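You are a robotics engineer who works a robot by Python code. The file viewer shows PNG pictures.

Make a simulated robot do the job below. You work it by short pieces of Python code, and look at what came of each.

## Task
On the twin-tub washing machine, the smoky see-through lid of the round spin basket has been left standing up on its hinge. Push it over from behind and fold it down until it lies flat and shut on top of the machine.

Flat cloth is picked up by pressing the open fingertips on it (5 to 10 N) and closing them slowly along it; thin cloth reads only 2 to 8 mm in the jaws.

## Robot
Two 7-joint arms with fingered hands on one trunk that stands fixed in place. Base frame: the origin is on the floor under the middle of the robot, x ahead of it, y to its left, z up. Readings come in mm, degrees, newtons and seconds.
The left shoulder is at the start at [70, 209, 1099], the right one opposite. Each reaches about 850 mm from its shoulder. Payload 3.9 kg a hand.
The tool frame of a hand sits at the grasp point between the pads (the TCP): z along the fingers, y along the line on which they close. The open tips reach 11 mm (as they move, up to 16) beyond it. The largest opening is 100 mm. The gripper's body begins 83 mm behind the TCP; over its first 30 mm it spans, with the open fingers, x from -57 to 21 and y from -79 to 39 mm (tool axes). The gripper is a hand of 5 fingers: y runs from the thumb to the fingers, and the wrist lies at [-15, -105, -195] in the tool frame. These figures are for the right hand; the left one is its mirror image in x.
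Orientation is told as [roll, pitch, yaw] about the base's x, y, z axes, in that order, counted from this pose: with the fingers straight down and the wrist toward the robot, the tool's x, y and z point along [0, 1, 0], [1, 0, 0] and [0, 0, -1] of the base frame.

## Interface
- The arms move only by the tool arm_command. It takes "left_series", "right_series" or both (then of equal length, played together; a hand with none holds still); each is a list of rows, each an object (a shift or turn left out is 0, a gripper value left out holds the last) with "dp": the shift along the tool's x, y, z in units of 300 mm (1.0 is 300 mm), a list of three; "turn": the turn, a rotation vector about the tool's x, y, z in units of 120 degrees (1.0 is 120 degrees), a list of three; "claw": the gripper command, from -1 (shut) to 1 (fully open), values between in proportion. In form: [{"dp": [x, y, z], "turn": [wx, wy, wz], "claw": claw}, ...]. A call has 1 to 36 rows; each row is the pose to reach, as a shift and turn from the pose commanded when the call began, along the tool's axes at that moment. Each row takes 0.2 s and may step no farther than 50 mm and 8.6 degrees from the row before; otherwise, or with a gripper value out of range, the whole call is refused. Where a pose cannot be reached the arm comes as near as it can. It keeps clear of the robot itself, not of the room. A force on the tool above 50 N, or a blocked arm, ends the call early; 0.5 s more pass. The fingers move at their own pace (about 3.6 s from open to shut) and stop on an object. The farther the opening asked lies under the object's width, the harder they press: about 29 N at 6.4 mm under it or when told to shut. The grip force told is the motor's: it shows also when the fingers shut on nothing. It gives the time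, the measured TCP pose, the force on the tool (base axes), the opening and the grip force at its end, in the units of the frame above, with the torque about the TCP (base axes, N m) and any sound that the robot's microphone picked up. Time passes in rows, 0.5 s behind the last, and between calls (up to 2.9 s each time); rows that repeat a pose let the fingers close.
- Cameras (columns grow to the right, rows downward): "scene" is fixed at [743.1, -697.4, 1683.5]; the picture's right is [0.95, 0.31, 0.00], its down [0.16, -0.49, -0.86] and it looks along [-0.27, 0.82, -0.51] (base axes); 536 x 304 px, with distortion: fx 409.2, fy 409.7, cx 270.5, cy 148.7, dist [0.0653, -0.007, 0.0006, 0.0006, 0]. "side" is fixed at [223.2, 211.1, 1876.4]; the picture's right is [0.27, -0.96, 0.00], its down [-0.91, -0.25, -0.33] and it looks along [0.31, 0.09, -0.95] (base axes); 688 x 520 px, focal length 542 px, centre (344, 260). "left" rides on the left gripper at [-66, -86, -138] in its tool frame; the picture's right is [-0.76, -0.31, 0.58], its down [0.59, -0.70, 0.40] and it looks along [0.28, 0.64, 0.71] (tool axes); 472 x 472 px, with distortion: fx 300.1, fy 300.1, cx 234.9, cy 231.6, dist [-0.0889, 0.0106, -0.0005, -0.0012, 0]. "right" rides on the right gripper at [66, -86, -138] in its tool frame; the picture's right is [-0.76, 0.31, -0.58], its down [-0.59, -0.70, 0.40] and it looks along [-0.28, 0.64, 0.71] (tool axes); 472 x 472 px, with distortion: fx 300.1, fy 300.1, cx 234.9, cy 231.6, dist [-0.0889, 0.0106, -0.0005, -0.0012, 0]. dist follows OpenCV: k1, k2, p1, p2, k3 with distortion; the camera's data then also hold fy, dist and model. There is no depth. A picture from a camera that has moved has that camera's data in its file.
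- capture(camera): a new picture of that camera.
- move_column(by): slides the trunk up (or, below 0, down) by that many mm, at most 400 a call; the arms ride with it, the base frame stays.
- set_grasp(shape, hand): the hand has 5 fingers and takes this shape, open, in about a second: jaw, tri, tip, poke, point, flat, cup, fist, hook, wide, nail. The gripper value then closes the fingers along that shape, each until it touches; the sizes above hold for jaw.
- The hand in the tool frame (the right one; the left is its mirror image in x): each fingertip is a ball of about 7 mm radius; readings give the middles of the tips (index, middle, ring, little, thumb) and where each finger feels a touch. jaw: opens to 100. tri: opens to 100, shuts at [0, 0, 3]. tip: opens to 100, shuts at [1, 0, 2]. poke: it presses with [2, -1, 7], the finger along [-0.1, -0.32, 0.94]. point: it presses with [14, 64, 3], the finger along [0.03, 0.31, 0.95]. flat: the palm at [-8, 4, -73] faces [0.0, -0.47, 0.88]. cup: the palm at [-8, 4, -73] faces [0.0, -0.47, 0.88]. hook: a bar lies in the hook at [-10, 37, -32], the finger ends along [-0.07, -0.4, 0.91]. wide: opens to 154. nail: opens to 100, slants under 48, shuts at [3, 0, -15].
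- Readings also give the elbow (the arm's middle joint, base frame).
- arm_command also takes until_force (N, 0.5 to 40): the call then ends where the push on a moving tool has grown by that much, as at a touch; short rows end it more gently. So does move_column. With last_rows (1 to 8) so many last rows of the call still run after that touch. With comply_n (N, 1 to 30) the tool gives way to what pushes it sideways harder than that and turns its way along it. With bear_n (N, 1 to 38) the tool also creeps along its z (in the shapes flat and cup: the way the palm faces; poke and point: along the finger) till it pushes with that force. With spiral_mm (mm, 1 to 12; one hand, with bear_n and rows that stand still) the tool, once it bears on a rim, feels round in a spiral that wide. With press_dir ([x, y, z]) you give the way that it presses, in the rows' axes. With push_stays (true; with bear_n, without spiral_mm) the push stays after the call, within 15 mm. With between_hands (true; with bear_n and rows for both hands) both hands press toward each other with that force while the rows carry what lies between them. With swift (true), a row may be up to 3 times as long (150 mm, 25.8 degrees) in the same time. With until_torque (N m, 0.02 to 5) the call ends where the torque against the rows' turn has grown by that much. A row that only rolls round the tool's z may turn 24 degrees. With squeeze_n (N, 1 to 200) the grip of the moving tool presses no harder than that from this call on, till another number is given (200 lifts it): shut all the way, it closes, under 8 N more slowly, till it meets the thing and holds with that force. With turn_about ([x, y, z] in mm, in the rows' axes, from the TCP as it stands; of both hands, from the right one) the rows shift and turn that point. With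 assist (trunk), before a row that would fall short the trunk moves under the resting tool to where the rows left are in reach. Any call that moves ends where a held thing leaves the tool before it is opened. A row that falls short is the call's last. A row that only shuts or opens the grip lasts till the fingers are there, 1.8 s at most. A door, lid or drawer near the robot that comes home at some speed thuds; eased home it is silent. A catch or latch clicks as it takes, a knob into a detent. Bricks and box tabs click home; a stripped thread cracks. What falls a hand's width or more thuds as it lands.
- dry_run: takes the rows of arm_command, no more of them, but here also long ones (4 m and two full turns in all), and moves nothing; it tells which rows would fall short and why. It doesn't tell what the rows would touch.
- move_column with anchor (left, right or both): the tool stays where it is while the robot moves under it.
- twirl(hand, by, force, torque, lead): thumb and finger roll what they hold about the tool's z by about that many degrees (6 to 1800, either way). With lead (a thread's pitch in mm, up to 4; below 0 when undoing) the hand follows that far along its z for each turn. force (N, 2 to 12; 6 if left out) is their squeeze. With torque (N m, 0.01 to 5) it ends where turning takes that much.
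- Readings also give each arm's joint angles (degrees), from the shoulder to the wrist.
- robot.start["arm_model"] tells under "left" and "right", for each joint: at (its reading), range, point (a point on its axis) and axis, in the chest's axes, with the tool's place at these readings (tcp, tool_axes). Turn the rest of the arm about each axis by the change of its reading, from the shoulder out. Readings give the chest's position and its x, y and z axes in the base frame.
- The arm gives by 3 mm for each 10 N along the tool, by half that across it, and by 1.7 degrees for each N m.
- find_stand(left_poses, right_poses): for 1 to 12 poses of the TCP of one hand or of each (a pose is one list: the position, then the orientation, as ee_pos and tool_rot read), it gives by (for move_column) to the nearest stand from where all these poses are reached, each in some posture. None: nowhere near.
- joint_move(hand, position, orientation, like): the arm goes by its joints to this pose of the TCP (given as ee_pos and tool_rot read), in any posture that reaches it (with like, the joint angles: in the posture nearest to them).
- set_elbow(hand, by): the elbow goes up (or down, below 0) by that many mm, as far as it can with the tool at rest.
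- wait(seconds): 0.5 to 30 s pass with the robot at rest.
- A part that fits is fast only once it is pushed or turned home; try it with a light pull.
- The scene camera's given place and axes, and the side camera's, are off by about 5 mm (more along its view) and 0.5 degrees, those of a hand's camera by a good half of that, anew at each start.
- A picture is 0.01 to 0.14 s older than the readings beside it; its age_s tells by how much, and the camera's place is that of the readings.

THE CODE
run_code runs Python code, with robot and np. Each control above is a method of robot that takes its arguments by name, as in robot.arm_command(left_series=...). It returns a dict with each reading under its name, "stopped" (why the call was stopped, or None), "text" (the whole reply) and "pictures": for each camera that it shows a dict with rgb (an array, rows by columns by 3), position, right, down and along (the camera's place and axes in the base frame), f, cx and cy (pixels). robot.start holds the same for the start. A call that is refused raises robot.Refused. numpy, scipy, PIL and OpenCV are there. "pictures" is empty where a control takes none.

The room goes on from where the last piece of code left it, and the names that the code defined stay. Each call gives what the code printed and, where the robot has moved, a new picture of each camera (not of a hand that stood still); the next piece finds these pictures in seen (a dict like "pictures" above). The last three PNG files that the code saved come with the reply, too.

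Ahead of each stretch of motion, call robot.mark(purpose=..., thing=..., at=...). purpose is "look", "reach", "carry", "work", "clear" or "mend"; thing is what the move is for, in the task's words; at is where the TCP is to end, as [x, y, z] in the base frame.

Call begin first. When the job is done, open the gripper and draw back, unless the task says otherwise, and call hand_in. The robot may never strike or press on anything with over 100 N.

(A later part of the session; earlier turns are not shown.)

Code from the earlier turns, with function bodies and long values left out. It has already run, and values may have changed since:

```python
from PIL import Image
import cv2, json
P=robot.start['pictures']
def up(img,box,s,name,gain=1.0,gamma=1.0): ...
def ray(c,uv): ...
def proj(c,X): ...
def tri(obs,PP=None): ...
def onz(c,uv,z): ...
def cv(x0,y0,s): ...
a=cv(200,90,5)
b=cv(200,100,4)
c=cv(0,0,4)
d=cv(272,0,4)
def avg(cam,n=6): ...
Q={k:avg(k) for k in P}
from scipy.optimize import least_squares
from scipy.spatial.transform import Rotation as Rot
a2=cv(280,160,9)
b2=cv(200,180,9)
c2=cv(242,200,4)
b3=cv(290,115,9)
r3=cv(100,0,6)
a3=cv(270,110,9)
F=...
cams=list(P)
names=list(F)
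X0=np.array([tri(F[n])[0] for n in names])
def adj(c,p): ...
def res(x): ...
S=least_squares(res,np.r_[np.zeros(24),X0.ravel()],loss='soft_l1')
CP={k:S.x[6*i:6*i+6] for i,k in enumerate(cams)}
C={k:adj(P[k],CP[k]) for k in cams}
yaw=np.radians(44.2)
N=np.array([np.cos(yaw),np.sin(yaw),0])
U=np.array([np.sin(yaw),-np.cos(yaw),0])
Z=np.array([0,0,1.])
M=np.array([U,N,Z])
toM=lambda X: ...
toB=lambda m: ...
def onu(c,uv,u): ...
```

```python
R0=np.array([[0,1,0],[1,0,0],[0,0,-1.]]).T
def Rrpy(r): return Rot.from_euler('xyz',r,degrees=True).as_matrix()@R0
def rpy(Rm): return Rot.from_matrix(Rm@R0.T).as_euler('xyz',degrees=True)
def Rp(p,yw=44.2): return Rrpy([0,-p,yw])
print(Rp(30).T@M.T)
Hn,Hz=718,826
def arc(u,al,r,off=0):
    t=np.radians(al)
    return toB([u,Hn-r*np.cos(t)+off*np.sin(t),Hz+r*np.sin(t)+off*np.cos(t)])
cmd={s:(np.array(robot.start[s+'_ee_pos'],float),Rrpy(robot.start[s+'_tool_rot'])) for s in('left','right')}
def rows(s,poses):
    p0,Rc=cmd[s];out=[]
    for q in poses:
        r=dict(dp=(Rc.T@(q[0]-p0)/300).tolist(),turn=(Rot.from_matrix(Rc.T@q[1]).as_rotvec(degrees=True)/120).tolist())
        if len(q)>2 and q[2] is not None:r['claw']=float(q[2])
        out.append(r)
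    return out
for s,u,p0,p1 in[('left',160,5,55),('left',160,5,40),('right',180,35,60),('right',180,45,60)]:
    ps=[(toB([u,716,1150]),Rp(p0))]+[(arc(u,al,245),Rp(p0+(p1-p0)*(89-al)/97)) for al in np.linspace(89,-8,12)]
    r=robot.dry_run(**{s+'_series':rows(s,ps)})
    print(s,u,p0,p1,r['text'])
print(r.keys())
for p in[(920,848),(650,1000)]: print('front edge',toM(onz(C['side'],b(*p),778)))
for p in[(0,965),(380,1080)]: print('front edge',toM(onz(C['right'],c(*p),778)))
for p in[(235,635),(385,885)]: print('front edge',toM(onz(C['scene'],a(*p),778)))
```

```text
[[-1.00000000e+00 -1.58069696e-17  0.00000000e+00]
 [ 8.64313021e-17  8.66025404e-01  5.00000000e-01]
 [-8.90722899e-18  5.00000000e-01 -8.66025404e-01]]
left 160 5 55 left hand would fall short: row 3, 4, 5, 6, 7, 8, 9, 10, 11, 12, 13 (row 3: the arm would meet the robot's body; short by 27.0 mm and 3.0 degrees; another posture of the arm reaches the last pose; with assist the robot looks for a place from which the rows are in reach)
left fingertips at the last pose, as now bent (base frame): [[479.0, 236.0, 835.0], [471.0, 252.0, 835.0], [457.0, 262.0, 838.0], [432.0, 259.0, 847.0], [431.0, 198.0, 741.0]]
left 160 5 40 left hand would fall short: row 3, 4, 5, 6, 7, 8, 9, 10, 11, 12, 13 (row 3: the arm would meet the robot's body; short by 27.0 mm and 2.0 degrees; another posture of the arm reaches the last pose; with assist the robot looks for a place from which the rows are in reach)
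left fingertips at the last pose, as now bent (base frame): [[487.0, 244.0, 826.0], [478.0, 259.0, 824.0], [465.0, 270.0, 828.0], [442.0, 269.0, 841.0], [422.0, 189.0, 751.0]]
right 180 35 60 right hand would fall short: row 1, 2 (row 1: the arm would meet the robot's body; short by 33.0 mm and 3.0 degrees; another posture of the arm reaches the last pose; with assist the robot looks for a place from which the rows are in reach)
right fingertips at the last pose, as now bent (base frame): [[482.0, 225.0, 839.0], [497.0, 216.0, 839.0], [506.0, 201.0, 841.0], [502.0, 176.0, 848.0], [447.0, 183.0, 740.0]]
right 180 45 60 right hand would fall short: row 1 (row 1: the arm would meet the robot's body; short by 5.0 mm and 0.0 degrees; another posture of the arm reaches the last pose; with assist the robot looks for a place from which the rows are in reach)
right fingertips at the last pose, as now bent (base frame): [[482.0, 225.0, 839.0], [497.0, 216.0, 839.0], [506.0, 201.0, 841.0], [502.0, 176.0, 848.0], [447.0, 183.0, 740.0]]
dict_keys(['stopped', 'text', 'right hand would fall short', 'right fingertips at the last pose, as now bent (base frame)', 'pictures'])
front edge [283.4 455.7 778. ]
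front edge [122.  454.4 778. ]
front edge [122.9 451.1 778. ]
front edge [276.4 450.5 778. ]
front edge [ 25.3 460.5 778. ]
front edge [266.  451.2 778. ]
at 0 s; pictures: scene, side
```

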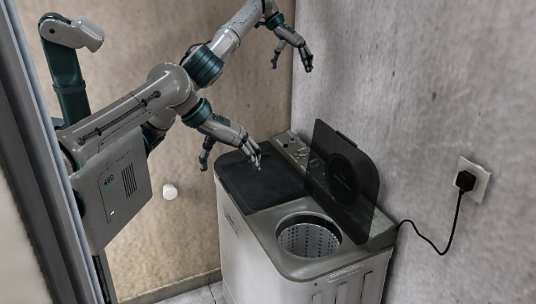

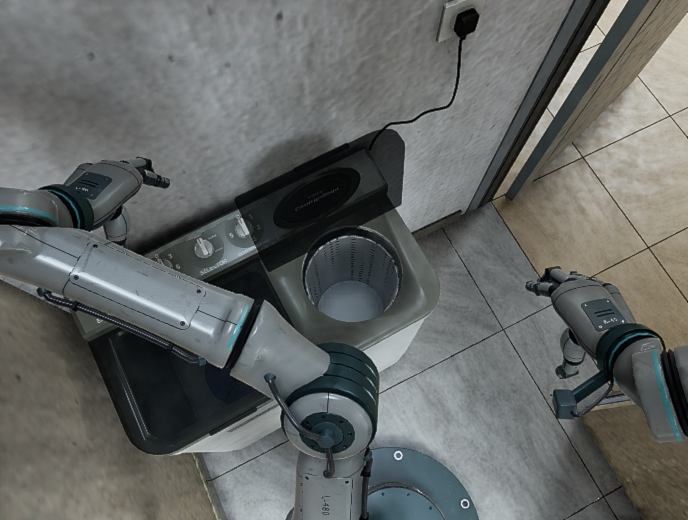

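```python
AM=robot.start['arm_model']
def fk(s,q,cz=1098.7):
    m=AM[s];T=np.eye(4);pts=[]
    for i in range(7):
        p=np.array(m['point'][i]);ax=np.array(m['axis'][i]);ax=ax/np.linalg.norm(ax)
        pts.append(T[:3,:3]@p+T[:3,3]+[0,0,cz])
        Rr=Rot.from_rotvec(ax*np.radians(q[i]-m['at'][i])).as_matrix()
        A=np.eye(4);A[:3,:3]=Rr;A[:3,3]=p-Rr@p;T=T@A
    return T[:3,:3]@m['tcp']+T[:3,3]+[0,0,cz],T[:3,:3]@np.array(m['tool_axes']).T,np.array(pts)
def ik(s,p,Rm,q0,cz=1098.7,w=0.02,fix=None):
    lo,hi=np.array(AM[s]['range']).T
    def f(q):
        P_,R_,_=fk(s,q,cz)
        r=np.r_[P_-p,3*Rot.from_matrix(R_@Rm.T).as_rotvec(degrees=True),w*(q-q0)]
        if fix: r=np.r_[r,0.5*(q[fix[0]]-fix[1])]
        return r
    S=least_squares(f,np.clip(q0,lo+1e-3,hi-1e-3),bounds=(lo,hi))
    return S.x,np.linalg.norm(S.fun[:6])
np.set_printoptions(suppress=True,precision=1,linewidth=160)
for s,u,p0,p1 in[('left',150,5,50),('right',180,35,60),('right',200,42,60)]:
    q=np.array(AM[s]['at']);print(s)
    ps=[(toB([u,716,1150]),Rp(p0))]+[(arc(u,al,245),Rp(p0+(p1-p0)*(89-al)/97)) for al in np.linspace(89,-8,8)]
    for p,Rm in ps:
        q,e=ik(s,p,Rm,q);pts=fk(s,q)[2]
        print(toM(p),q,round(e,1),'elbow',pts[3],'wrist',pts[5])
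```

```text
left
[ 150.  716. 1150.] [  92.1  -23.  -128.2   79.3 -110.1  105.5  138.3] 0.0 elbow [ 343.5  117.7 1127.2] wrist [ 520.1  317.6 1335.1]
[ 150.   713.7 1071. ] [  75.4  -23.  -136.3   89.4  -98.9  106.   138.5] 0.0 elbow [ 339.9  115.1 1050.9] wrist [ 518.5  315.9 1256. ]
[ 150.   655.2 1062.8] [  64.8  -23.  -147.   102.7  -96.8  118.3  130.7] 24.8 elbow [ 326.4  111.1 1005.7] wrist [ 472.8  296.7 1247.4]
[ 150.   600.3 1040.9] [  58.2  -23.  -147.   115.3  -91.7  129.1  118.6] 68.8 elbow [314.  111.1 976.9] wrist [ 419.7  315.9 1224.3]
[ 150.   552.3 1006.4] [  41.   -23.  -147.   134.2  -69.8  130.9  115.2] 101.5 elbow [266.9 111.1 910. ] wrist [ 340.5  325.9 1160.5]
[150.  513.9 961.5] [  21.4  -23.  -147.   144.   -42.6  118.6  125. ] 122.5 elbow [192.2 111.1 854.9] wrist [ 297.1  322.  1097.4]
[150.  487.4 908.6] [   2.1  -23.  -147.   144.   -13.4   93.8  135.5] 141.1 elbow [105.1 111.1 828.2] wrist [ 284.   322.1 1022.6]
[150.  474.3 851. ] [ -20.8  -23.  -147.   144.    21.1   63.9  134.2] 150.3 elbow [ -3.  111.1 835.9] wrist [237.6 322.1 945.3]
[150.  475.4 791.9] [ -26.6  -23.  -147.   128.2   62.6   42.9  100.9] 155.4 elbow [-29.3 111.1 844.7] wrist [232.2 325.3 836.7]
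right
[ 180.  716. 1150.] [ 107.9  -23.    90.    36.4   63.9   33.2 -154. ] 15.5 elbow [ 311.4  -68.9 1176.4] wrist [ 498.9  206.  1236.7]
[ 180.   713.7 1071. ] [  99.   -23.    90.    38.9   50.9   31.9 -146.9] 5.2 elbow [ 320.5  -68.9 1138.1] wrist [ 503.1  214.3 1166.8]
[ 180.   655.2 1062.8] [  95.9   -6.9   91.8   69.1   24.    42.1 -127.3] 0.0 elbow [ 350.8 -144.6 1128.9] wrist [ 459.6  174.9 1149.7]
[ 180.   600.3 1040.9] [  90.5    4.1   92.    89.4    5.8   49.9 -118.2] 0.0 elbow [ 359.4 -199.9 1102.5] wrist [ 416.6  133.1 1114.9]
[ 180.   552.3 1006.4] [  83.5   12.2   90.6  103.4  -10.5   55.4 -112.4] 0.0 elbow [ 356.1 -240.7 1066.6] wrist [ 379.1   96.7 1067.3]
[180.  513.9 961.5] [  74.8   18.1   87.8  111.5  -27.5   57.9 -107.2] 0.0 elbow [ 342.9 -270.2 1023.5] wrist [ 349.2   67.6 1009. ]
[180.  487.4 908.6] [  65.3   21.9   84.4  113.2  -45.6   57.6 -100.1] 0.0 elbow [ 321.8 -288.7  979.9] wrist [328.4  47.3 942.6]
[180.  474.3 851. ] [ 57.5  22.6  80.6 108.2 -64.5  56.9 -89. ] 0.0 elbow [ 301.2 -292.4  945.6] wrist [317.8  37.1 871.3]
[180.  475.4 791.9] [ 52.8  19.1  76.   96.8 -82.   59.6 -75.4] 0.0 elbow [ 289.8 -276.   922.5] wrist [317.9  37.3 798.4]
right
[ 200.  716. 1150.] [ 106.1  -23.    89.1   34.3   60.9   27.3 -150. ] 1.0 elbow [ 313.7  -68.9 1168.7] wrist [ 513.1  198.7 1223.8]
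[ 200.   713.7 1071. ] [  96.7  -18.9   88.8   43.6   36.4   26.2 -131.4] 0.0 elbow [ 331.1  -87.2 1128.7] wrist [ 512.   198.  1145.6]
[ 200.   655.2 1062.8] [  91.6   -3.1   93.    72.5   11.3   38.9 -119.2] 0.0 elbow [ 355.9 -163.5 1108.3] wrist [ 467.8  155.  1128. ]
[ 200.   600.3 1040.9] [  86.     7.3   93.6   91.    -3.3   46.8 -114.1] 0.0 elbow [ 358.9 -216.1 1080.2] wrist [ 426.5  114.8 1096.5]
[ 200.   552.3 1006.4] [  78.8   15.3   92.7  103.9  -17.2   51.6 -110.2] 0.0 elbow [ 350.5 -255.9 1044.4] wrist [ 390.4   79.8 1052.3]
[200.  513.9 961.5] [  69.9   21.2   90.9  111.3  -32.1   53.2 -105.8] 0.0 elbow [ 332.5 -285.1 1003. ] wrist [361.6  51.7 997.6]
[200.  487.4 908.6] [ 60.4  24.9  88.6 112.6 -48.7  52.  -98.6] 0.0 elbow [ 307.8 -303.   962.9] wrist [341.5  32.3 935. ]
[200.  474.3 851. ] [ 52.9  25.5  85.7 107.6 -66.9  50.9 -86.9] 0.0 elbow [ 286.2 -306.3  932.4] wrist [331.5  22.5 867.4]
[200.  475.4 791.9] [ 49.   22.2  81.4  96.7 -84.1  53.5 -72.9] 0.0 elbow [ 276.8 -290.4  913.1] wrist [331.9  22.9 798.4]
at 0 s; pictures: none, as the robot has not moved
```

```python
s='left'
for nm,p,Rm in[('now',cmd[s][0],cmd[s][1]),('above',toB([160,716,1150]),Rp(10))]:
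    print(nm);q=np.array(AM[s]['at'])
    for j2 in [-20,-10,0,10,20,30,40,50,60,70]:
        q,e=ik(s,p,Rm,q,fix=(1,j2));pts=fk(s,q)[2]
        print(q,round(e,1),'elbow',pts[3],toM(pts[3]))
for j2 in(40,50):
    q=np.array(AM[s]['at'])
    for jj in np.arange(0,j2+1,10):q,e=ik(s,toB([160,716,1150]),Rp(10),q,fix=(1,jj))
    print(j2)
    for al in np.linspace(89,-8,8):
        p=arc(160,al,245);q,e=ik(s,p,Rp(10+40*(89-al)/97),q);pts=fk(s,q)[2]
        print(toM(p),q,round(e,1),'elbow',pts[3],toM(pts[3]),'wrist',pts[5])
print('left wall foot',toM(onz(C['scene'],(215,283),0)),toM(onz(C['scene'],(160,300),0)),toM(onz(C['side'],(212,490),0)))
```

```text
now
[ 142.5   -1.1  -90.1   75.3 -143.1  115.2   66.9] 1.7 elbow [ 245.8  233.1 1327.6] [   4.3  338.8 1327.6]
[ 142.5   -0.8  -90.    74.9 -143.4  115.4   67. ] 0.8 elbow [ 245.5  234.6 1327.7] [   2.9  339.6 1327.7]
[ 145.4   -0.4  -86.7   74.5 -145.3  112.3   69.4] 0.0 elbow [ 235.4  236.5 1334.9] [  -5.5  333.6 1334.9]
[ 165.6    5.4  -62.4   74.4 -164.    91.6   88.7] 0.3 elbow [ 154.3  261.9 1370.7] [ -80.2  293.2 1370.7]
[ 165.5    5.6  -62.4   74.2 -164.    91.8   88.6] 1.0 elbow [ 154.3  262.9 1370.5] [ -80.9  293.9 1370.5]
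[ 165.5    5.8  -62.4   74.  -164.    92.    88.5] 1.7 elbow [ 154.5  263.9 1370.2] [ -81.5  294.7 1370.2]
[ 165.5    6.   -62.4   73.8 -164.    92.2   88.4] 2.5 elbow [ 154.6  264.9 1370. ] [ -82.1  295.5 1370. ]
[ 165.4    6.2  -62.4   73.6 -164.    92.4   88.3] 3.2 elbow [ 154.7  265.9 1369.7] [ -82.8  296.3 1369.7]
[ 165.4    6.4  -62.4   73.4 -164.    92.6   88.2] 3.9 elbow [ 154.9  266.9 1369.5] [ -83.4  297.1 1369.5]
[ 165.3    6.6  -62.4   73.2 -164.    92.8   88.1] 4.6 elbow [ 155.   267.9 1369.2] [ -84.   297.9 1369.2]
above
[  82.7  -20.1 -140.9   83.3 -101.7  108.9  139.3] 0.0 elbow [ 347.7  127.2 1086.4] [ 151.2  337.9 1086.4]
[  79.6  -15.8 -147.    83.1  -98.8  114.8  138.3] 0.4 elbow [ 351.5  145.7 1072.2] [ 140.6  353.6 1072.2]
[  79.7  -15.6 -147.    82.9  -98.8  115.1  138.2] 1.2 elbow [ 351.8  146.7 1072.7] [ 140.   354.5 1072.7]
[  79.8  -15.4 -147.    82.6  -98.7  115.3  138.1] 1.9 elbow [ 352.   147.8 1073.3] [ 139.5  355.4 1073.3]
[  79.9  -15.2 -147.    82.4  -98.7  115.6  138. ] 2.6 elbow [ 352.3  148.8 1073.8] [ 138.9  356.3 1073.8]
[  80.   -15.  -147.    82.2  -98.7  115.9  137.9] 3.3 elbow [ 352.6  149.9 1074.4] [ 138.4  357.3 1074.4]
[  80.2  -14.8 -147.    81.9  -98.6  116.1  137.8] 4.0 elbow [ 352.8  150.9 1074.9] [ 137.8  358.2 1074.9]
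[  80.3  -14.6 -147.    81.7  -98.6  116.4  137.7] 4.7 elbow [ 353.1  151.9 1075.5] [ 137.2  359.1 1075.5]
[  80.4  -14.4 -147.    81.4  -98.6  116.6  137.6] 5.4 elbow [ 353.3  153.  1076. ] [ 136.7  360.  1076. ]
[  80.5  -14.2 -147.    81.2  -98.5  116.9  137.5] 6.2 elbow [ 353.6  154.  1076.6] [ 136.1  360.8 1076.6]
40
[ 160.   713.7 1071. ] [  66.9  -19.3 -147.    92.6  -91.8  108.   141.9] 0.0 elbow [ 335.   128.9 1013.1] [ 141.1  330.  1013.1] wrist [ 514.2  297.9 1244.7]
[ 160.   655.2 1062.8] [  64.3  -23.  -147.   102.6  -93.   115.3  132.6] 36.0 elbow [ 325.5  111.1 1003.4] [ 147.3  310.8 1003.4] wrist [ 474.6  296.5 1243.6]
[ 160.   600.3 1040.9] [  56.9  -23.  -147.   116.1  -86.1  126.   120.4] 78.3 elbow [311.2 111.1 971.5] [137.3 300.5 971.5] wrist [ 417.8  316.8 1217.8]
[ 160.   552.3 1006.4] [  38.7  -23.  -147.   135.   -62.4  126.5  118. ] 109.1 elbow [259.4 111.1 902.5] [101.2 263.4 902.5] wrist [ 338.3  325.9 1151.4]
[160.  513.9 961.5] [  19.3  -23.  -147.   144.   -36.3  114.   127. ] 129.0 elbow [183.5 111.1 850.7] [ 48.3 209.  850.7] wrist [ 296.9  322.  1089.3]
[160.  487.4 908.6] [  -0.   -23.  -147.   144.    -7.6   89.5  135.5] 146.0 elbow [ 94.9 111.1 827.1] [-13.4 145.5 827.1] wrist [ 281.   322.1 1014.7]
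[160.  474.3 851. ] [ -19.7  -23.  -147.   144.    20.6   65.6  133.3] 155.5 elbow [  1.9 111.1 834.6] [-78.3  78.8 834.6] wrist [240.3 322.1 948.4]
[160.  475.4 791.9] [ -25.   -23.  -147.   126.5   63.5   43.9   98.6] 159.6 elbow [-22.  111.1 842. ] [-95.   61.7 842. ] wrist [239.9 324.7 831.7]
50
[ 160.   713.7 1071. ] [  66.9  -19.3 -147.    92.6  -91.8  108.   141.9] 0.0 elbow [ 335.   128.9 1013.1] [ 141.1  330.  1013.1] wrist [ 514.2  297.9 1244.7]
[ 160.   655.2 1062.8] [  64.3  -23.  -147.   102.6  -93.   115.3  132.6] 36.0 elbow [ 325.5  111.1 1003.4] [ 147.3  310.8 1003.4] wrist [ 474.6  296.5 1243.6]
[ 160.   600.3 1040.9] [  56.9  -23.  -147.   116.1  -86.1  126.   120.4] 78.3 elbow [311.2 111.1 971.5] [137.3 300.5 971.5] wrist [ 417.8  316.8 1217.8]
[ 160.   552.3 1006.4] [  38.7  -23.  -147.   135.   -62.4  126.5  118. ] 109.1 elbow [259.4 111.1 902.5] [101.2 263.4 902.5] wrist [ 338.3  325.9 1151.4]
[160.  513.9 961.5] [  19.3  -23.  -147.   144.   -36.3  114.   127. ] 129.0 elbow [183.5 111.1 850.7] [ 48.3 209.  850.7] wrist [ 296.9  322.  1089.3]
[160.  487.4 908.6] [  -0.   -23.  -147.   144.    -7.6   89.5  135.5] 146.0 elbow [ 94.9 111.1 827.1] [-13.5 145.5 827.1] wrist [ 281.   322.1 1014.7]
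[160.  474.3 851. ] [ -19.7  -23.  -147.   144.    20.6   65.6  133.3] 155.5 elbow [  1.9 111.1 834.6] [-78.3  78.8 834.6] wrist [240.3 322.1 948.4]
[160.  475.4 791.9] [ -25.   -23.  -147.   126.5   63.5   43.9   98.6] 159.6 elbow [-22.  111.1 842. ] [-95.   61.7 842. ] wrist [239.9 324.7 831.7]
left wall foot [-420.4  461.     0. ] [-441.7  185.    -0. ] [-433.6  399.2    0. ]
at 0 s; pictures: none, as the robot has not moved
```

```python
from scipy.interpolate import CubicSpline,PchipInterpolator
UU=198
r0=toM(cmd['right'][0])
key=np.array([[*r0,0,26.2],[235,540,1150,24,38],[200,680,1105,39,44.2],[UU,708,1080,40,44.2],[UU,710,1050,40,44.2]])
tk=[0,7,12,14.5,17]
sp=PchipInterpolator(tk,key)
ts=np.r_[0.5,np.linspace(1.3,17,17)]
app=[(toB(k[:3]),Rp(k[3],k[4])) for k in sp(ts)]
print(sp(ts)); print(np.linalg.norm(np.diff(sp(ts)[:,:3],axis=0),axis=1))
r=robot.dry_run(right_series=rows('right',app));print(r['text'])
print([toM(t) for t in r['right fingertips at the last pose, as now bent (base frame)']])
# finger and thumb outline in tool axes, from the scene picture
def ontool(s,uv,x):
    p0,Rc=cmd[s];o,v=ray(C['scene'],uv);o=Rc.T@(o-p0);v=Rc.T@v
    return (o+v*(x-o[0])/v[0])
im=cv2.resize(((Q['scene']['rgb'][95:185,175:285]/255)**.6*255).astype(np.uint8),None,fx=9,fy=9,interpolation=cv2.INTER_CUBIC)
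p0,Rc=cmd['right']
for y in range(-80,81,20):
    for z in range(-120,21,20):
        uv=proj(C['scene'],p0+Rc@[0,y,z])[0]
        cv2.circle(im,(int((uv[0]-175+.5)*9),int((uv[1]-95+.5)*9)),3,(255,255,0) if y and z else (255,0,0),-1)
for t in robot.start['right_fingertips']:
    uv=proj(C['scene'],p0+Rc@t)[0];cv2.circle(im,(int((uv[0]-175+.5)*9),int((uv[1]-95+.5)*9)),5,(0,255,0),-1)
Image.fromarray(im).save('a.png')
```

```text
[[ 296.   328.7 1186.9    1.8   27.2]
 [ 287.5  356.5 1183.5    4.7   28.7]
 [ 277.5  389.9 1178.9    8.2   30.4]
 [ 267.9  422.5 1173.7   11.6   32.2]
 [ 258.7  454.4 1168.    15.    33.8]
 [ 249.9  485.5 1161.9   18.2   35.4]
 [ 241.5  515.9 1155.4   21.4   36.9]
 [ 233.5  545.7 1148.7   24.6   38.3]
 [ 225.   576.8 1141.    28.1   39.8]
 [ 216.3  608.3 1132.4   31.8   41.4]
 [ 208.5  637.9 1123.1   35.2   42.9]
 [ 202.7  663.1 1113.6   37.8   43.9]
 [ 199.9  681.4 1104.1   39.1   44.2]
 [ 198.7  696.  1094.7   39.6   44.2]
 [ 198.1  706.2 1084.7   40.    44.2]
 [ 198.   708.7 1074.    40.    44.2]
 [ 198.   709.7 1062.4   40.    44.2]
 [ 198.   710.  1050.    40.    44.2]]
[29.2 35.2 34.4 33.7 32.9 32.2 31.6 33.1 33.8 31.9 27.5 20.9 17.4 14.2 11.  11.6 12.4]
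every row is in reach
right fingertips at the last pose, as now bent (base frame): [[674.0, 385.0, 1085.0], [688.0, 376.0, 1083.0], [698.0, 362.0, 1086.0], [697.0, 340.0, 1100.0], [617.0, 322.0, 1010.0]]
[array([ 193.9,  751.6, 1085. ]), array([ 210.1,  755.4, 1083. ]), array([ 227.1,  752.8, 1086. ]), array([ 242.2,  736.7, 1100. ]), array([ 199.3,  666.8, 1010. ])]
at 0 s; pictures: scene, side, a.png
```

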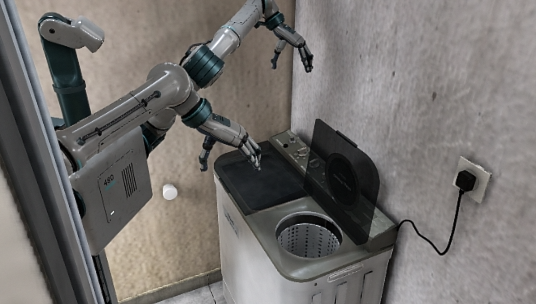

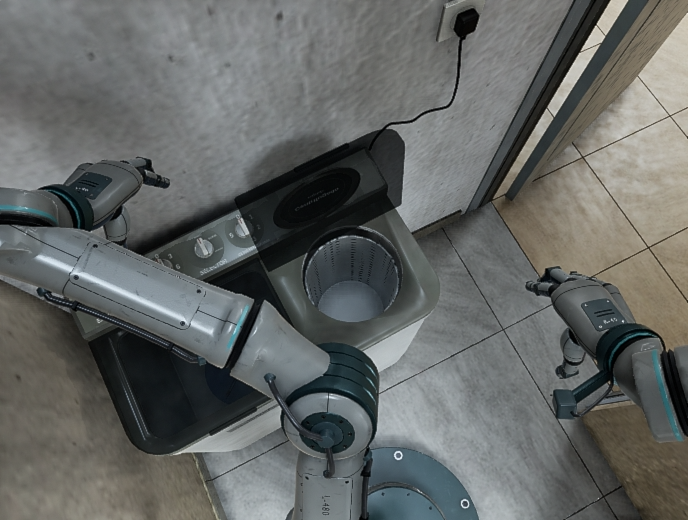

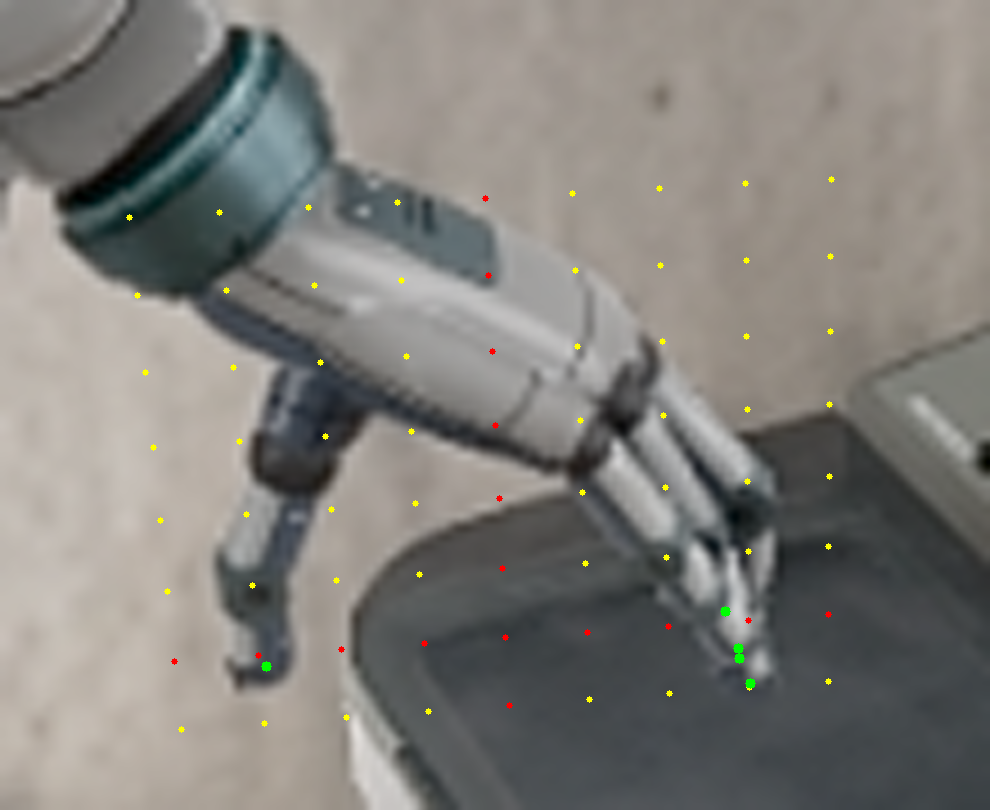

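```python
def go(s,poses,**kw):
    r=robot.arm_command(**{s+'_series':rows(s,poses)},**kw)
    if r['stopped']: cmd[s]=(np.array(r[s+'_ee_pos'],float),Rrpy(r[s+'_tool_rot']))
    else: cmd[s]=(poses[-1][0],poses[-1][1])
    print(r['text'])
    p=np.array(r[s+'_ee_pos']);Rm=Rrpy(r[s+'_tool_rot'])
    print('TCP',toM(p),'tips',[toM(p+Rm@t).tolist() for t in r[s+'_fingertips']],'F',toM(r[s+'_contact_force']))
    return r
robot.mark(purpose='reach',thing='lid of the spin basket',at=app[14][0].round().tolist())
r=go('right',app[:15])
```

```text
time_s: 3.5
left_ee_pos: [424.2, 536.5, 1228.5]
left_tool_rot: [0.0, 0.1, 0.0]
left_contact_force: [0.4, 0.7, -0.1]
left_moment: [-0.03, 0.03, 0.02]
left_opening: 99.7
left_grip_force: 0.0
left_shape: jaw
left_fingertips: [[-6.2, 55.7, 0.1], [11.4, 56.6, 3.6], [27.4, 58.7, 0.4], [42.8, 53.8, -20.3], [0.1, -58.0, 2.5]]
left_joint angles: [137.3, -0.2, -96.1, 74.9, -140.6, 122.0, 62.0]
left_elbow: [264.8, 236.8, 1315.1]
right_ee_pos: [645.3, 349.6, 1084.5]
right_tool_rot: [-0.2, -40.0, 44.1]
right_contact_force: [0.0, 0.1, -0.2]
right_moment: [0.01, -0.03, -0.03]
right_opening: 99.8
right_grip_force: 0.0
right_shape: jaw
right_fingertips: [[6.0, 54.9, 0.8], [-10.8, 56.5, 3.9], [-28.3, 57.0, -0.2], [-43.2, 52.7, -20.4], [-0.4, -58.2, 3.0]]
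right_joint angles: [106.3, -18.7, 76.4, 45.6, 50.8, 24.0, -126.4]
right_elbow: [326.2, -90.0, 1167.3]
right joints allow a turn about the tool's z of: [20.0, 0.0]
trunk travel left (down, up): [-741.0, 99.0]
chest position: [0.3, 0.2, 1098.7]
chest axes: [[1.0, 0.0, -0.0002], [0.0, 1.0, 0.0], [0.0002, 0.0, 1.0]]
TCP [ 199.2  706.4 1084.5] tips [[193.3, 748.9, 1119.2], [210.1, 752.1, 1117.9], [227.6, 749.8, 1121.4], [242.4, 733.4, 1134.1], [199.6, 663.7, 1044.8]] F [-0.1  0.1 -0.2]
at 4 s; pictures: scene, right, side
```

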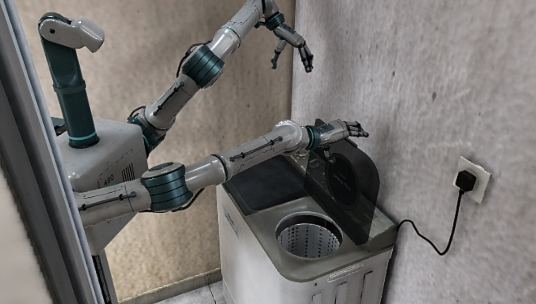

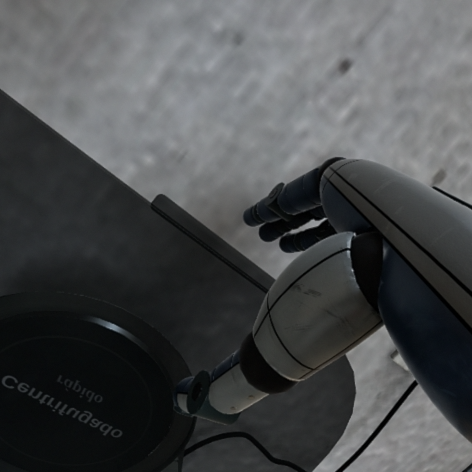

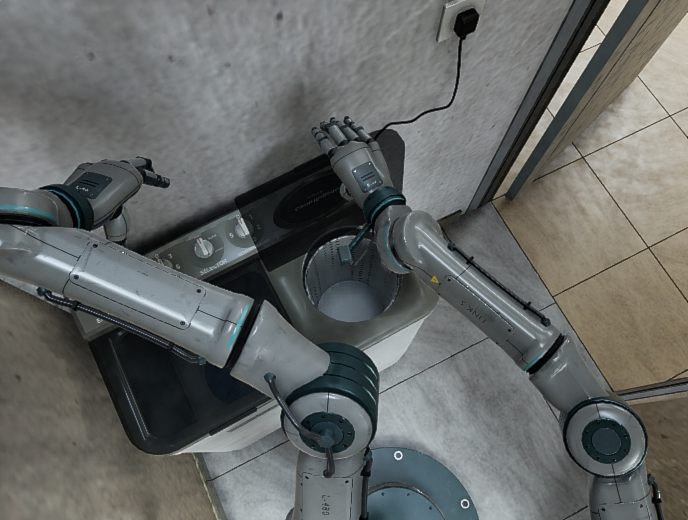

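```python
def fixcam(k,c_):
    if k in('scene','side'): return adj(c_,CP[k])
    # correction carried along in the camera's own axes
    B0=np.array([P[k][x] for x in('right','down','along')]);B=np.array([c_[x] for x in('right','down','along')])
    T=B.T@B0
    return adj(c_,np.r_[T@CP[k][:3],T@CP[k][3:]])
cr=fixcam('right',seen['right'])
for n in('tabLtop','C','o','topleft'):print(n,proj(cr,tri(F[n],C)[0]))
up(seen['right']['rgb'],(0,150,320,472),3,'a.png',gamma=.55)
# side-view model
lid0=np.array([[675.5,834],[712,829],[720,1093],[719,1102],[714,1102],[713,1095],[708,1094.5]])
def lid(al):  # al=90 as it stands
    t=np.radians(90-al);Rr=np.array([[np.cos(t),-np.sin(t)],[np.sin(t),np.cos(t)]])
    return (lid0-[Hn,Hz])@Rr.T+[Hn,Hz]
def hand2(p,op):
    t=np.radians(p);Y=np.array([np.cos(t),np.sin(t)]);Zt=np.array([np.sin(t),-np.cos(t)])
    yt=op/2+7;sf=np.radians(-19+24*op/100);st=np.radians(-25+25*op/100)
    f=np.array([[yt,3],[yt-45*np.sin(sf),3-45*np.cos(sf)],[28,-85]])
    th=np.array([[-yt-1,3],[-yt-1+25*np.sin(st),3-25*np.cos(st)],[-52,-60],[-45,-90]])
    B=np.array([Y,Zt]);return f@B,th@B
def segd(pt,a_,b_):
    t=np.clip((pt-a_)@(b_-a_)/((b_-a_)@(b_-a_)),0,1);return np.linalg.norm(pt-a_-t*(b_-a_))
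def dist(ch,L):
    pts=np.vstack([np.linspace(ch[i],ch[i+1],30) for i in range(len(ch)-1)])
    return min(-cv2.pointPolygonTest(L.astype(np.float32),(float(x),float(y)),True) for x,y in pts)-7.5
from scipy.optimize import brentq
def place(al,p,op,rf):
    f,th=hand2(p,op);L=lid(al)
    g=lambda off: toMf(arc(0,al,rf,off))[1:]-f[0]
    off=brentq(lambda o:dist(f+g(o),L),0,70)
    T=g(off);tt=th[0]+T-[Hn,Hz]
    return T,dist(th+T,L),tt@[-np.cos(np.radians(al)),np.sin(np.radians(al))]
toMf=lambda X:M@np.array(X)
plan=[(90,40,100,256),(85,39,90,255),(80,38,78,254),(75,37,66,253),(70,37,54,252),(65,37,44,251),(60,38,38,250),(50,42,36,248),(40,47,36,246),(30,53,36,245),(20,59,36,245),(10,65,36,245),(0,70,36,246)]
im=np.full((1000,1000,3),255,np.uint8)
px=lambda A:np.int32(np.c_[(A[:,0]-350)*2,(1220-A[:,1])*2])
for i,pl in enumerate(plan):
    T,play,rt=place(*pl);print(pl,T,round(play,1),round(rt,1))
    if i in(0,4,7,9,12):
        f,th=hand2(pl[1],pl[2])
        cv2.polylines(im,[px(f+T),px(th+T)],False,(150,150,255),30);cv2.polylines(im,[px(lid(pl[0]))],True,(0,0,0),2)
cv2.polylines(im,[px(np.array([[453,700],[453,781],[722,781],[730,834],[820,850],[822,1200]]))],False,(255,0,0),2)
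print(lid(-7))
Image.fromarray(im).save('b.png')
```

```text
tabLtop [[160.3 186.3]]
C [[ 10.9 374. ]]
o [[119.9 426.7]]
topleft [[-20.1  67.7]]
(90, 40, 100, 256) [ 704.  1047.7] 27.9 182.1
(85, 39, 90, 255) [ 679.3 1051.9] 34.3 196.3
(80, 38, 78, 254) [ 656.5 1053.8] 36.0 210.3
(75, 37, 66, 253) [ 635. 1053.] 34.8 222.7
(70, 37, 54, 252) [ 615.3 1049.3] 30.3 231.8
(65, 37, 44, 251) [ 596.5 1042.9] 25.7 238.7
(60, 38, 38, 250) [ 578.4 1033.4] 22.5 242.6
(50, 42, 36, 248) [ 544.8 1007.2] 21.5 246.2
(40, 47, 36, 246) [516.  974.7] 21.9 248.7
(30, 53, 36, 245) [492.8 938. ] 21.9 251.2
(20, 59, 36, 245) [475.4 898.2] 21.8 254.7
(10, 65, 36, 245) [465.  855.9] 21.4 258.2
(0, 70, 36, 246) [460.6 812.4] 20.7 263.4
[[715.2 782.8]
 [715.8 819.7]
 [452.7 795.4]
 [443.9 793.4]
 [444.5 788.4]
 [451.6 788.3]
 [452.7 783.4]]
at 4 s; pictures: a.png, b.png
```

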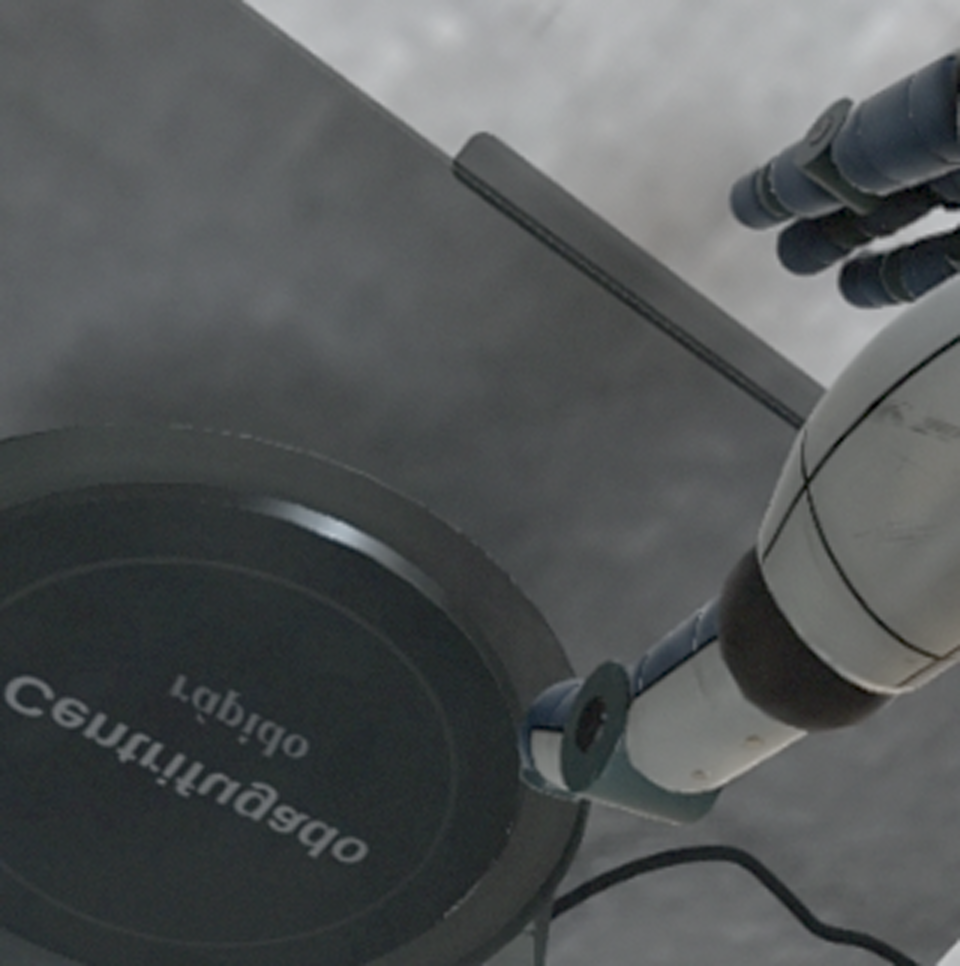

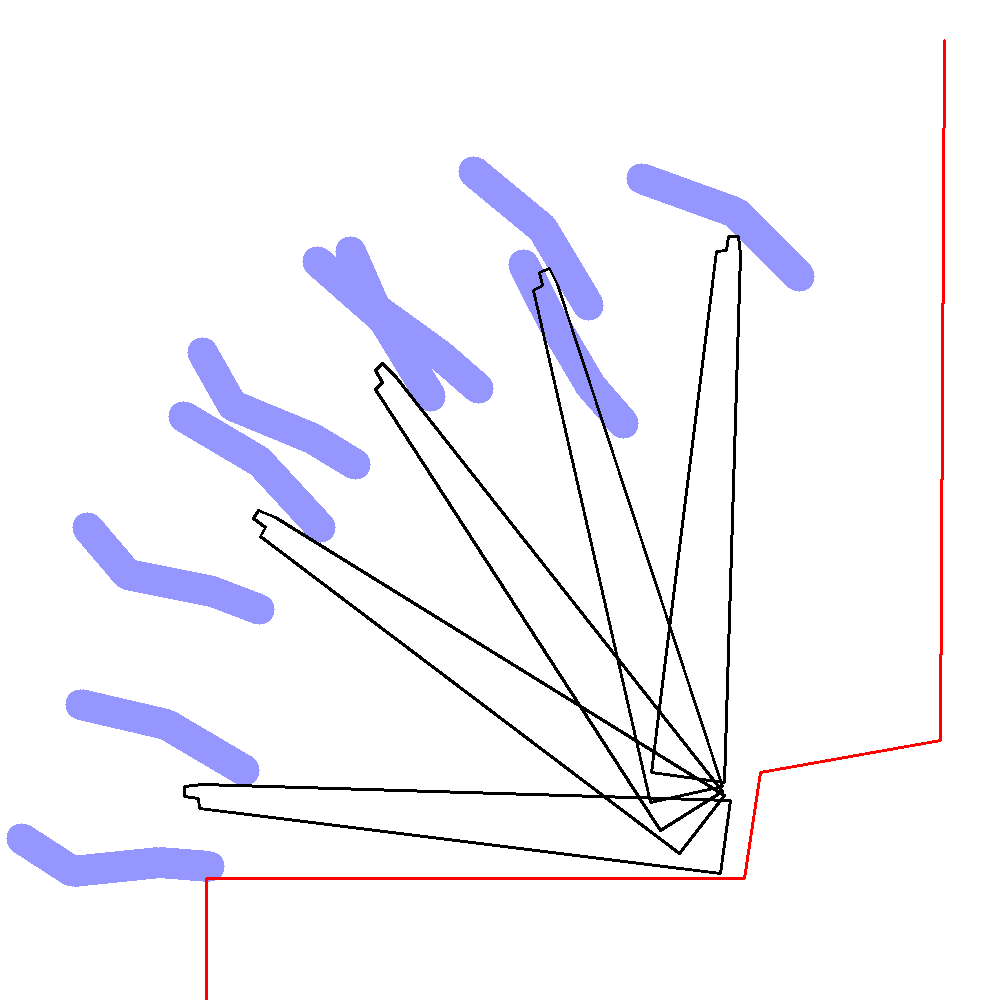

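```python
claw=lambda op:op/50-1
ps=[(toB([UU,709,1072]),Rp(40),1),(toB([UU,710,1059]),Rp(40),1),(toB([UU,709,1051]),Rp(40),claw(97))]
als=np.linspace(89,55,13)
for i,al in enumerate(als):
    op=max(32,92-5.5*i);p=np.interp(al,[55,65,75,90],[40,38,38,40]);rf=np.interp(al,[55,90],[246,256])
    T,play,rt=place(al,p,op,rf);print(round(al,1),op,T,round(play),round(rt))
    ps.append((toB([UU,*T]),Rp(p),claw(op)))
dr=robot.dry_run(right_series=rows('right',ps));print(dr['text'])
if 'every row' in dr['text']:
    robot.mark(purpose='work',thing='lid of the spin basket',at=ps[-1][0].round().tolist())
    r=go('right',ps,squeeze_n=8)
```

```text
89.0 92.0 [ 700.2 1050.5] 26 189
86.2 86.5 [ 686.8 1052.5] 29 196
83.3 81.0 [ 673.7 1053.5] 31 203
80.5 75.5 [ 660.9 1053.7] 32 209
77.7 70.0 [ 648.4 1053.1] 32 215
74.8 64.5 [ 636.2 1051.7] 32 221
72.0 59.0 [ 624.7 1049.3] 31 226
69.2 53.5 [ 613.4 1046.2] 29 230
66.3 48.0 [ 602.5 1042.3] 27 234
63.5 42.5 [ 592.5 1037.8] 24 237
60.7 37.0 [ 583.1 1032.8] 21 239
57.8 32 [ 574.5 1027.4] 17 241
55.0 32 [ 564.6 1020.1] 17 242
every row is in reach
right fingertips at the last pose, as now bent (base frame): [[569.0, 284.0, 1055.0], [584.0, 275.0, 1054.0], [594.0, 261.0, 1057.0], [592.0, 239.0, 1070.0], [512.0, 221.0, 980.0]]
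time_s: 7.2
left_ee_pos: [423.9, 536.3, 1228.8]
left_tool_rot: [0.0, 0.1, 0.0]
left_contact_force: [0.1, -0.3, 0.1]
left_moment: [-0.04, 0.01, -0.01]
left_opening: 99.7
left_grip_force: 0.1
left_shape: jaw
left_fingertips: [[-6.2, 55.7, 0.1], [11.4, 56.6, 3.6], [27.4, 58.7, 0.4], [42.8, 53.8, -20.3], [0.1, -58.0, 2.5]]
left_joint angles: [137.4, -0.1, -96.1, 74.6, -140.7, 122.2, 62.1]
left_elbow: [263.2, 234.9, 1314.0]
right_ee_pos: [543.6, 249.5, 1020.4]
right_tool_rot: [0.3, -40.0, 43.6]
right_contact_force: [-2.2, -1.7, -1.5]
right_moment: [-0.02, 0.06, 0.02]
right_opening: 47.5
right_grip_force: 7.9
right_shape: jaw
right_fingertips: [[6.4, 24.5, 2.6], [-11.5, 28.6, 2.9], [-26.3, 25.8, 1.0], [-44.0, 27.0, -12.4], [-0.6, -29.0, 2.5]]
right_touch: [-, -, -, -, [1.1, -22.0, 3.1]]
right_joint angles: [103.1, 10.5, 78.6, 98.9, 6.7, 47.9, -100.9]
right_elbow: [353.8, -233.2, 1157.8]
right joints allow a turn about the tool's z of: [110.0, -120.0]
trunk travel left (down, up): [-741.0, 99.0]
chest position: [0.4, 0.8, 1098.3]
chest axes: [[1.0, 0.0, 0.0001], [0.0, 1.0, 0.0002], [-0.0001, -0.0002, 1.0]]
TCP [ 200.1  563.7 1020.4] tips [[193.9, 584.1, 1034.2], [211.8, 587.3, 1036.5], [226.6, 583.9, 1036.1], [244.3, 576.1, 1047.1], [200.5, 543.0, 999.8]] F [-0.3 -2.8 -1.5]
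at 7 s; pictures: scene, right, side
```

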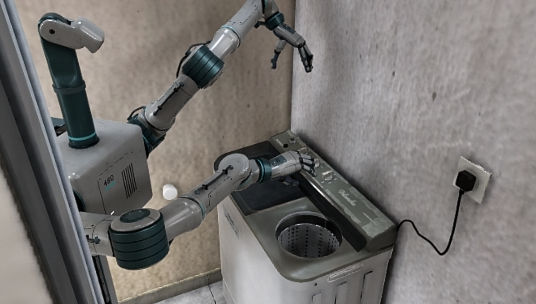

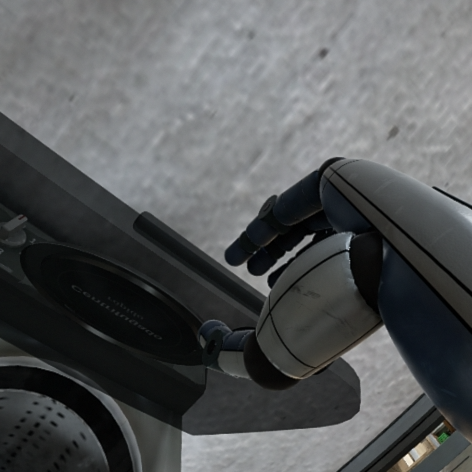

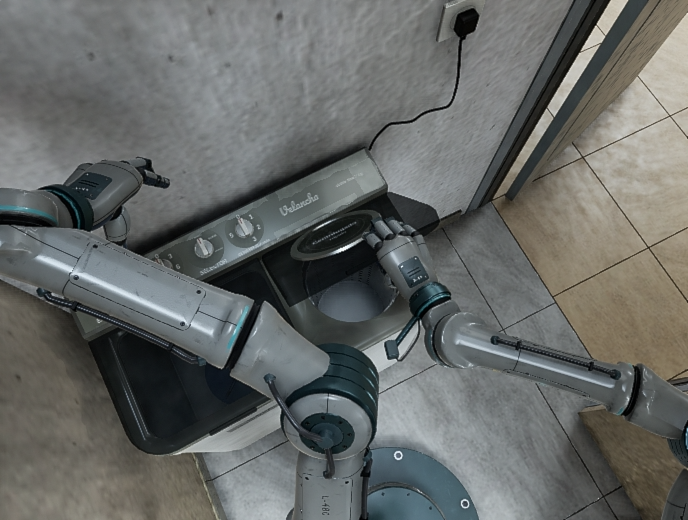

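```python
Q2={k:avg(k,5) for k in('scene','side','right','left')}
C2={k:fixcam(k,Q2[k]) for k in Q2}
def overlay(k,QQ,CC,al,box,s,name,g=.55,extra=()):
    x0,y0,x1,y1=box
    im=cv2.resize(((QQ[k]['rgb'][y0:y1,x0:x1]/255)**g*255).astype(np.uint8),None,fx=s,fy=s,interpolation=cv2.INTER_CUBIC)
    L=lid(al)
    f=lambda pts:np.int32((proj(CC[k],np.array(pts)@M)-[x0,y0]+.5)*s)
    cv2.polylines(im,[f([[28,*L[i]] for i in(0,1,2,6)])],True,(255,255,0),1)
    for u in(132,232):cv2.polylines(im,[f([[u,*L[i]] for i in(2,3,4,5)])],True,(255,0,0),1)
    for e in extra: cv2.polylines(im,[f(e)],False,(0,255,0),1)
    Image.fromarray(im).save(name)
th=np.array([[543,999.8],[543.1,999.8]])
al=brentq(lambda al:dist(th,lid(al)),47.5,60);print(al)
edge=[np.linspace([0,453,778],[270,453,778],10)]
overlay('right',Q2,C2,al,(0,100,380,472),3,'a.png',extra=edge)
overlay('left',Q2,C2,al,(300,80,472,340),4,'b.png',extra=edge)
overlay('side',Q2,C2,al,(240,180,460,400),5,'c.png',extra=edge)
```

```text
49.56497905567362
at 8 s; pictures: a.png, b.png, c.png
```

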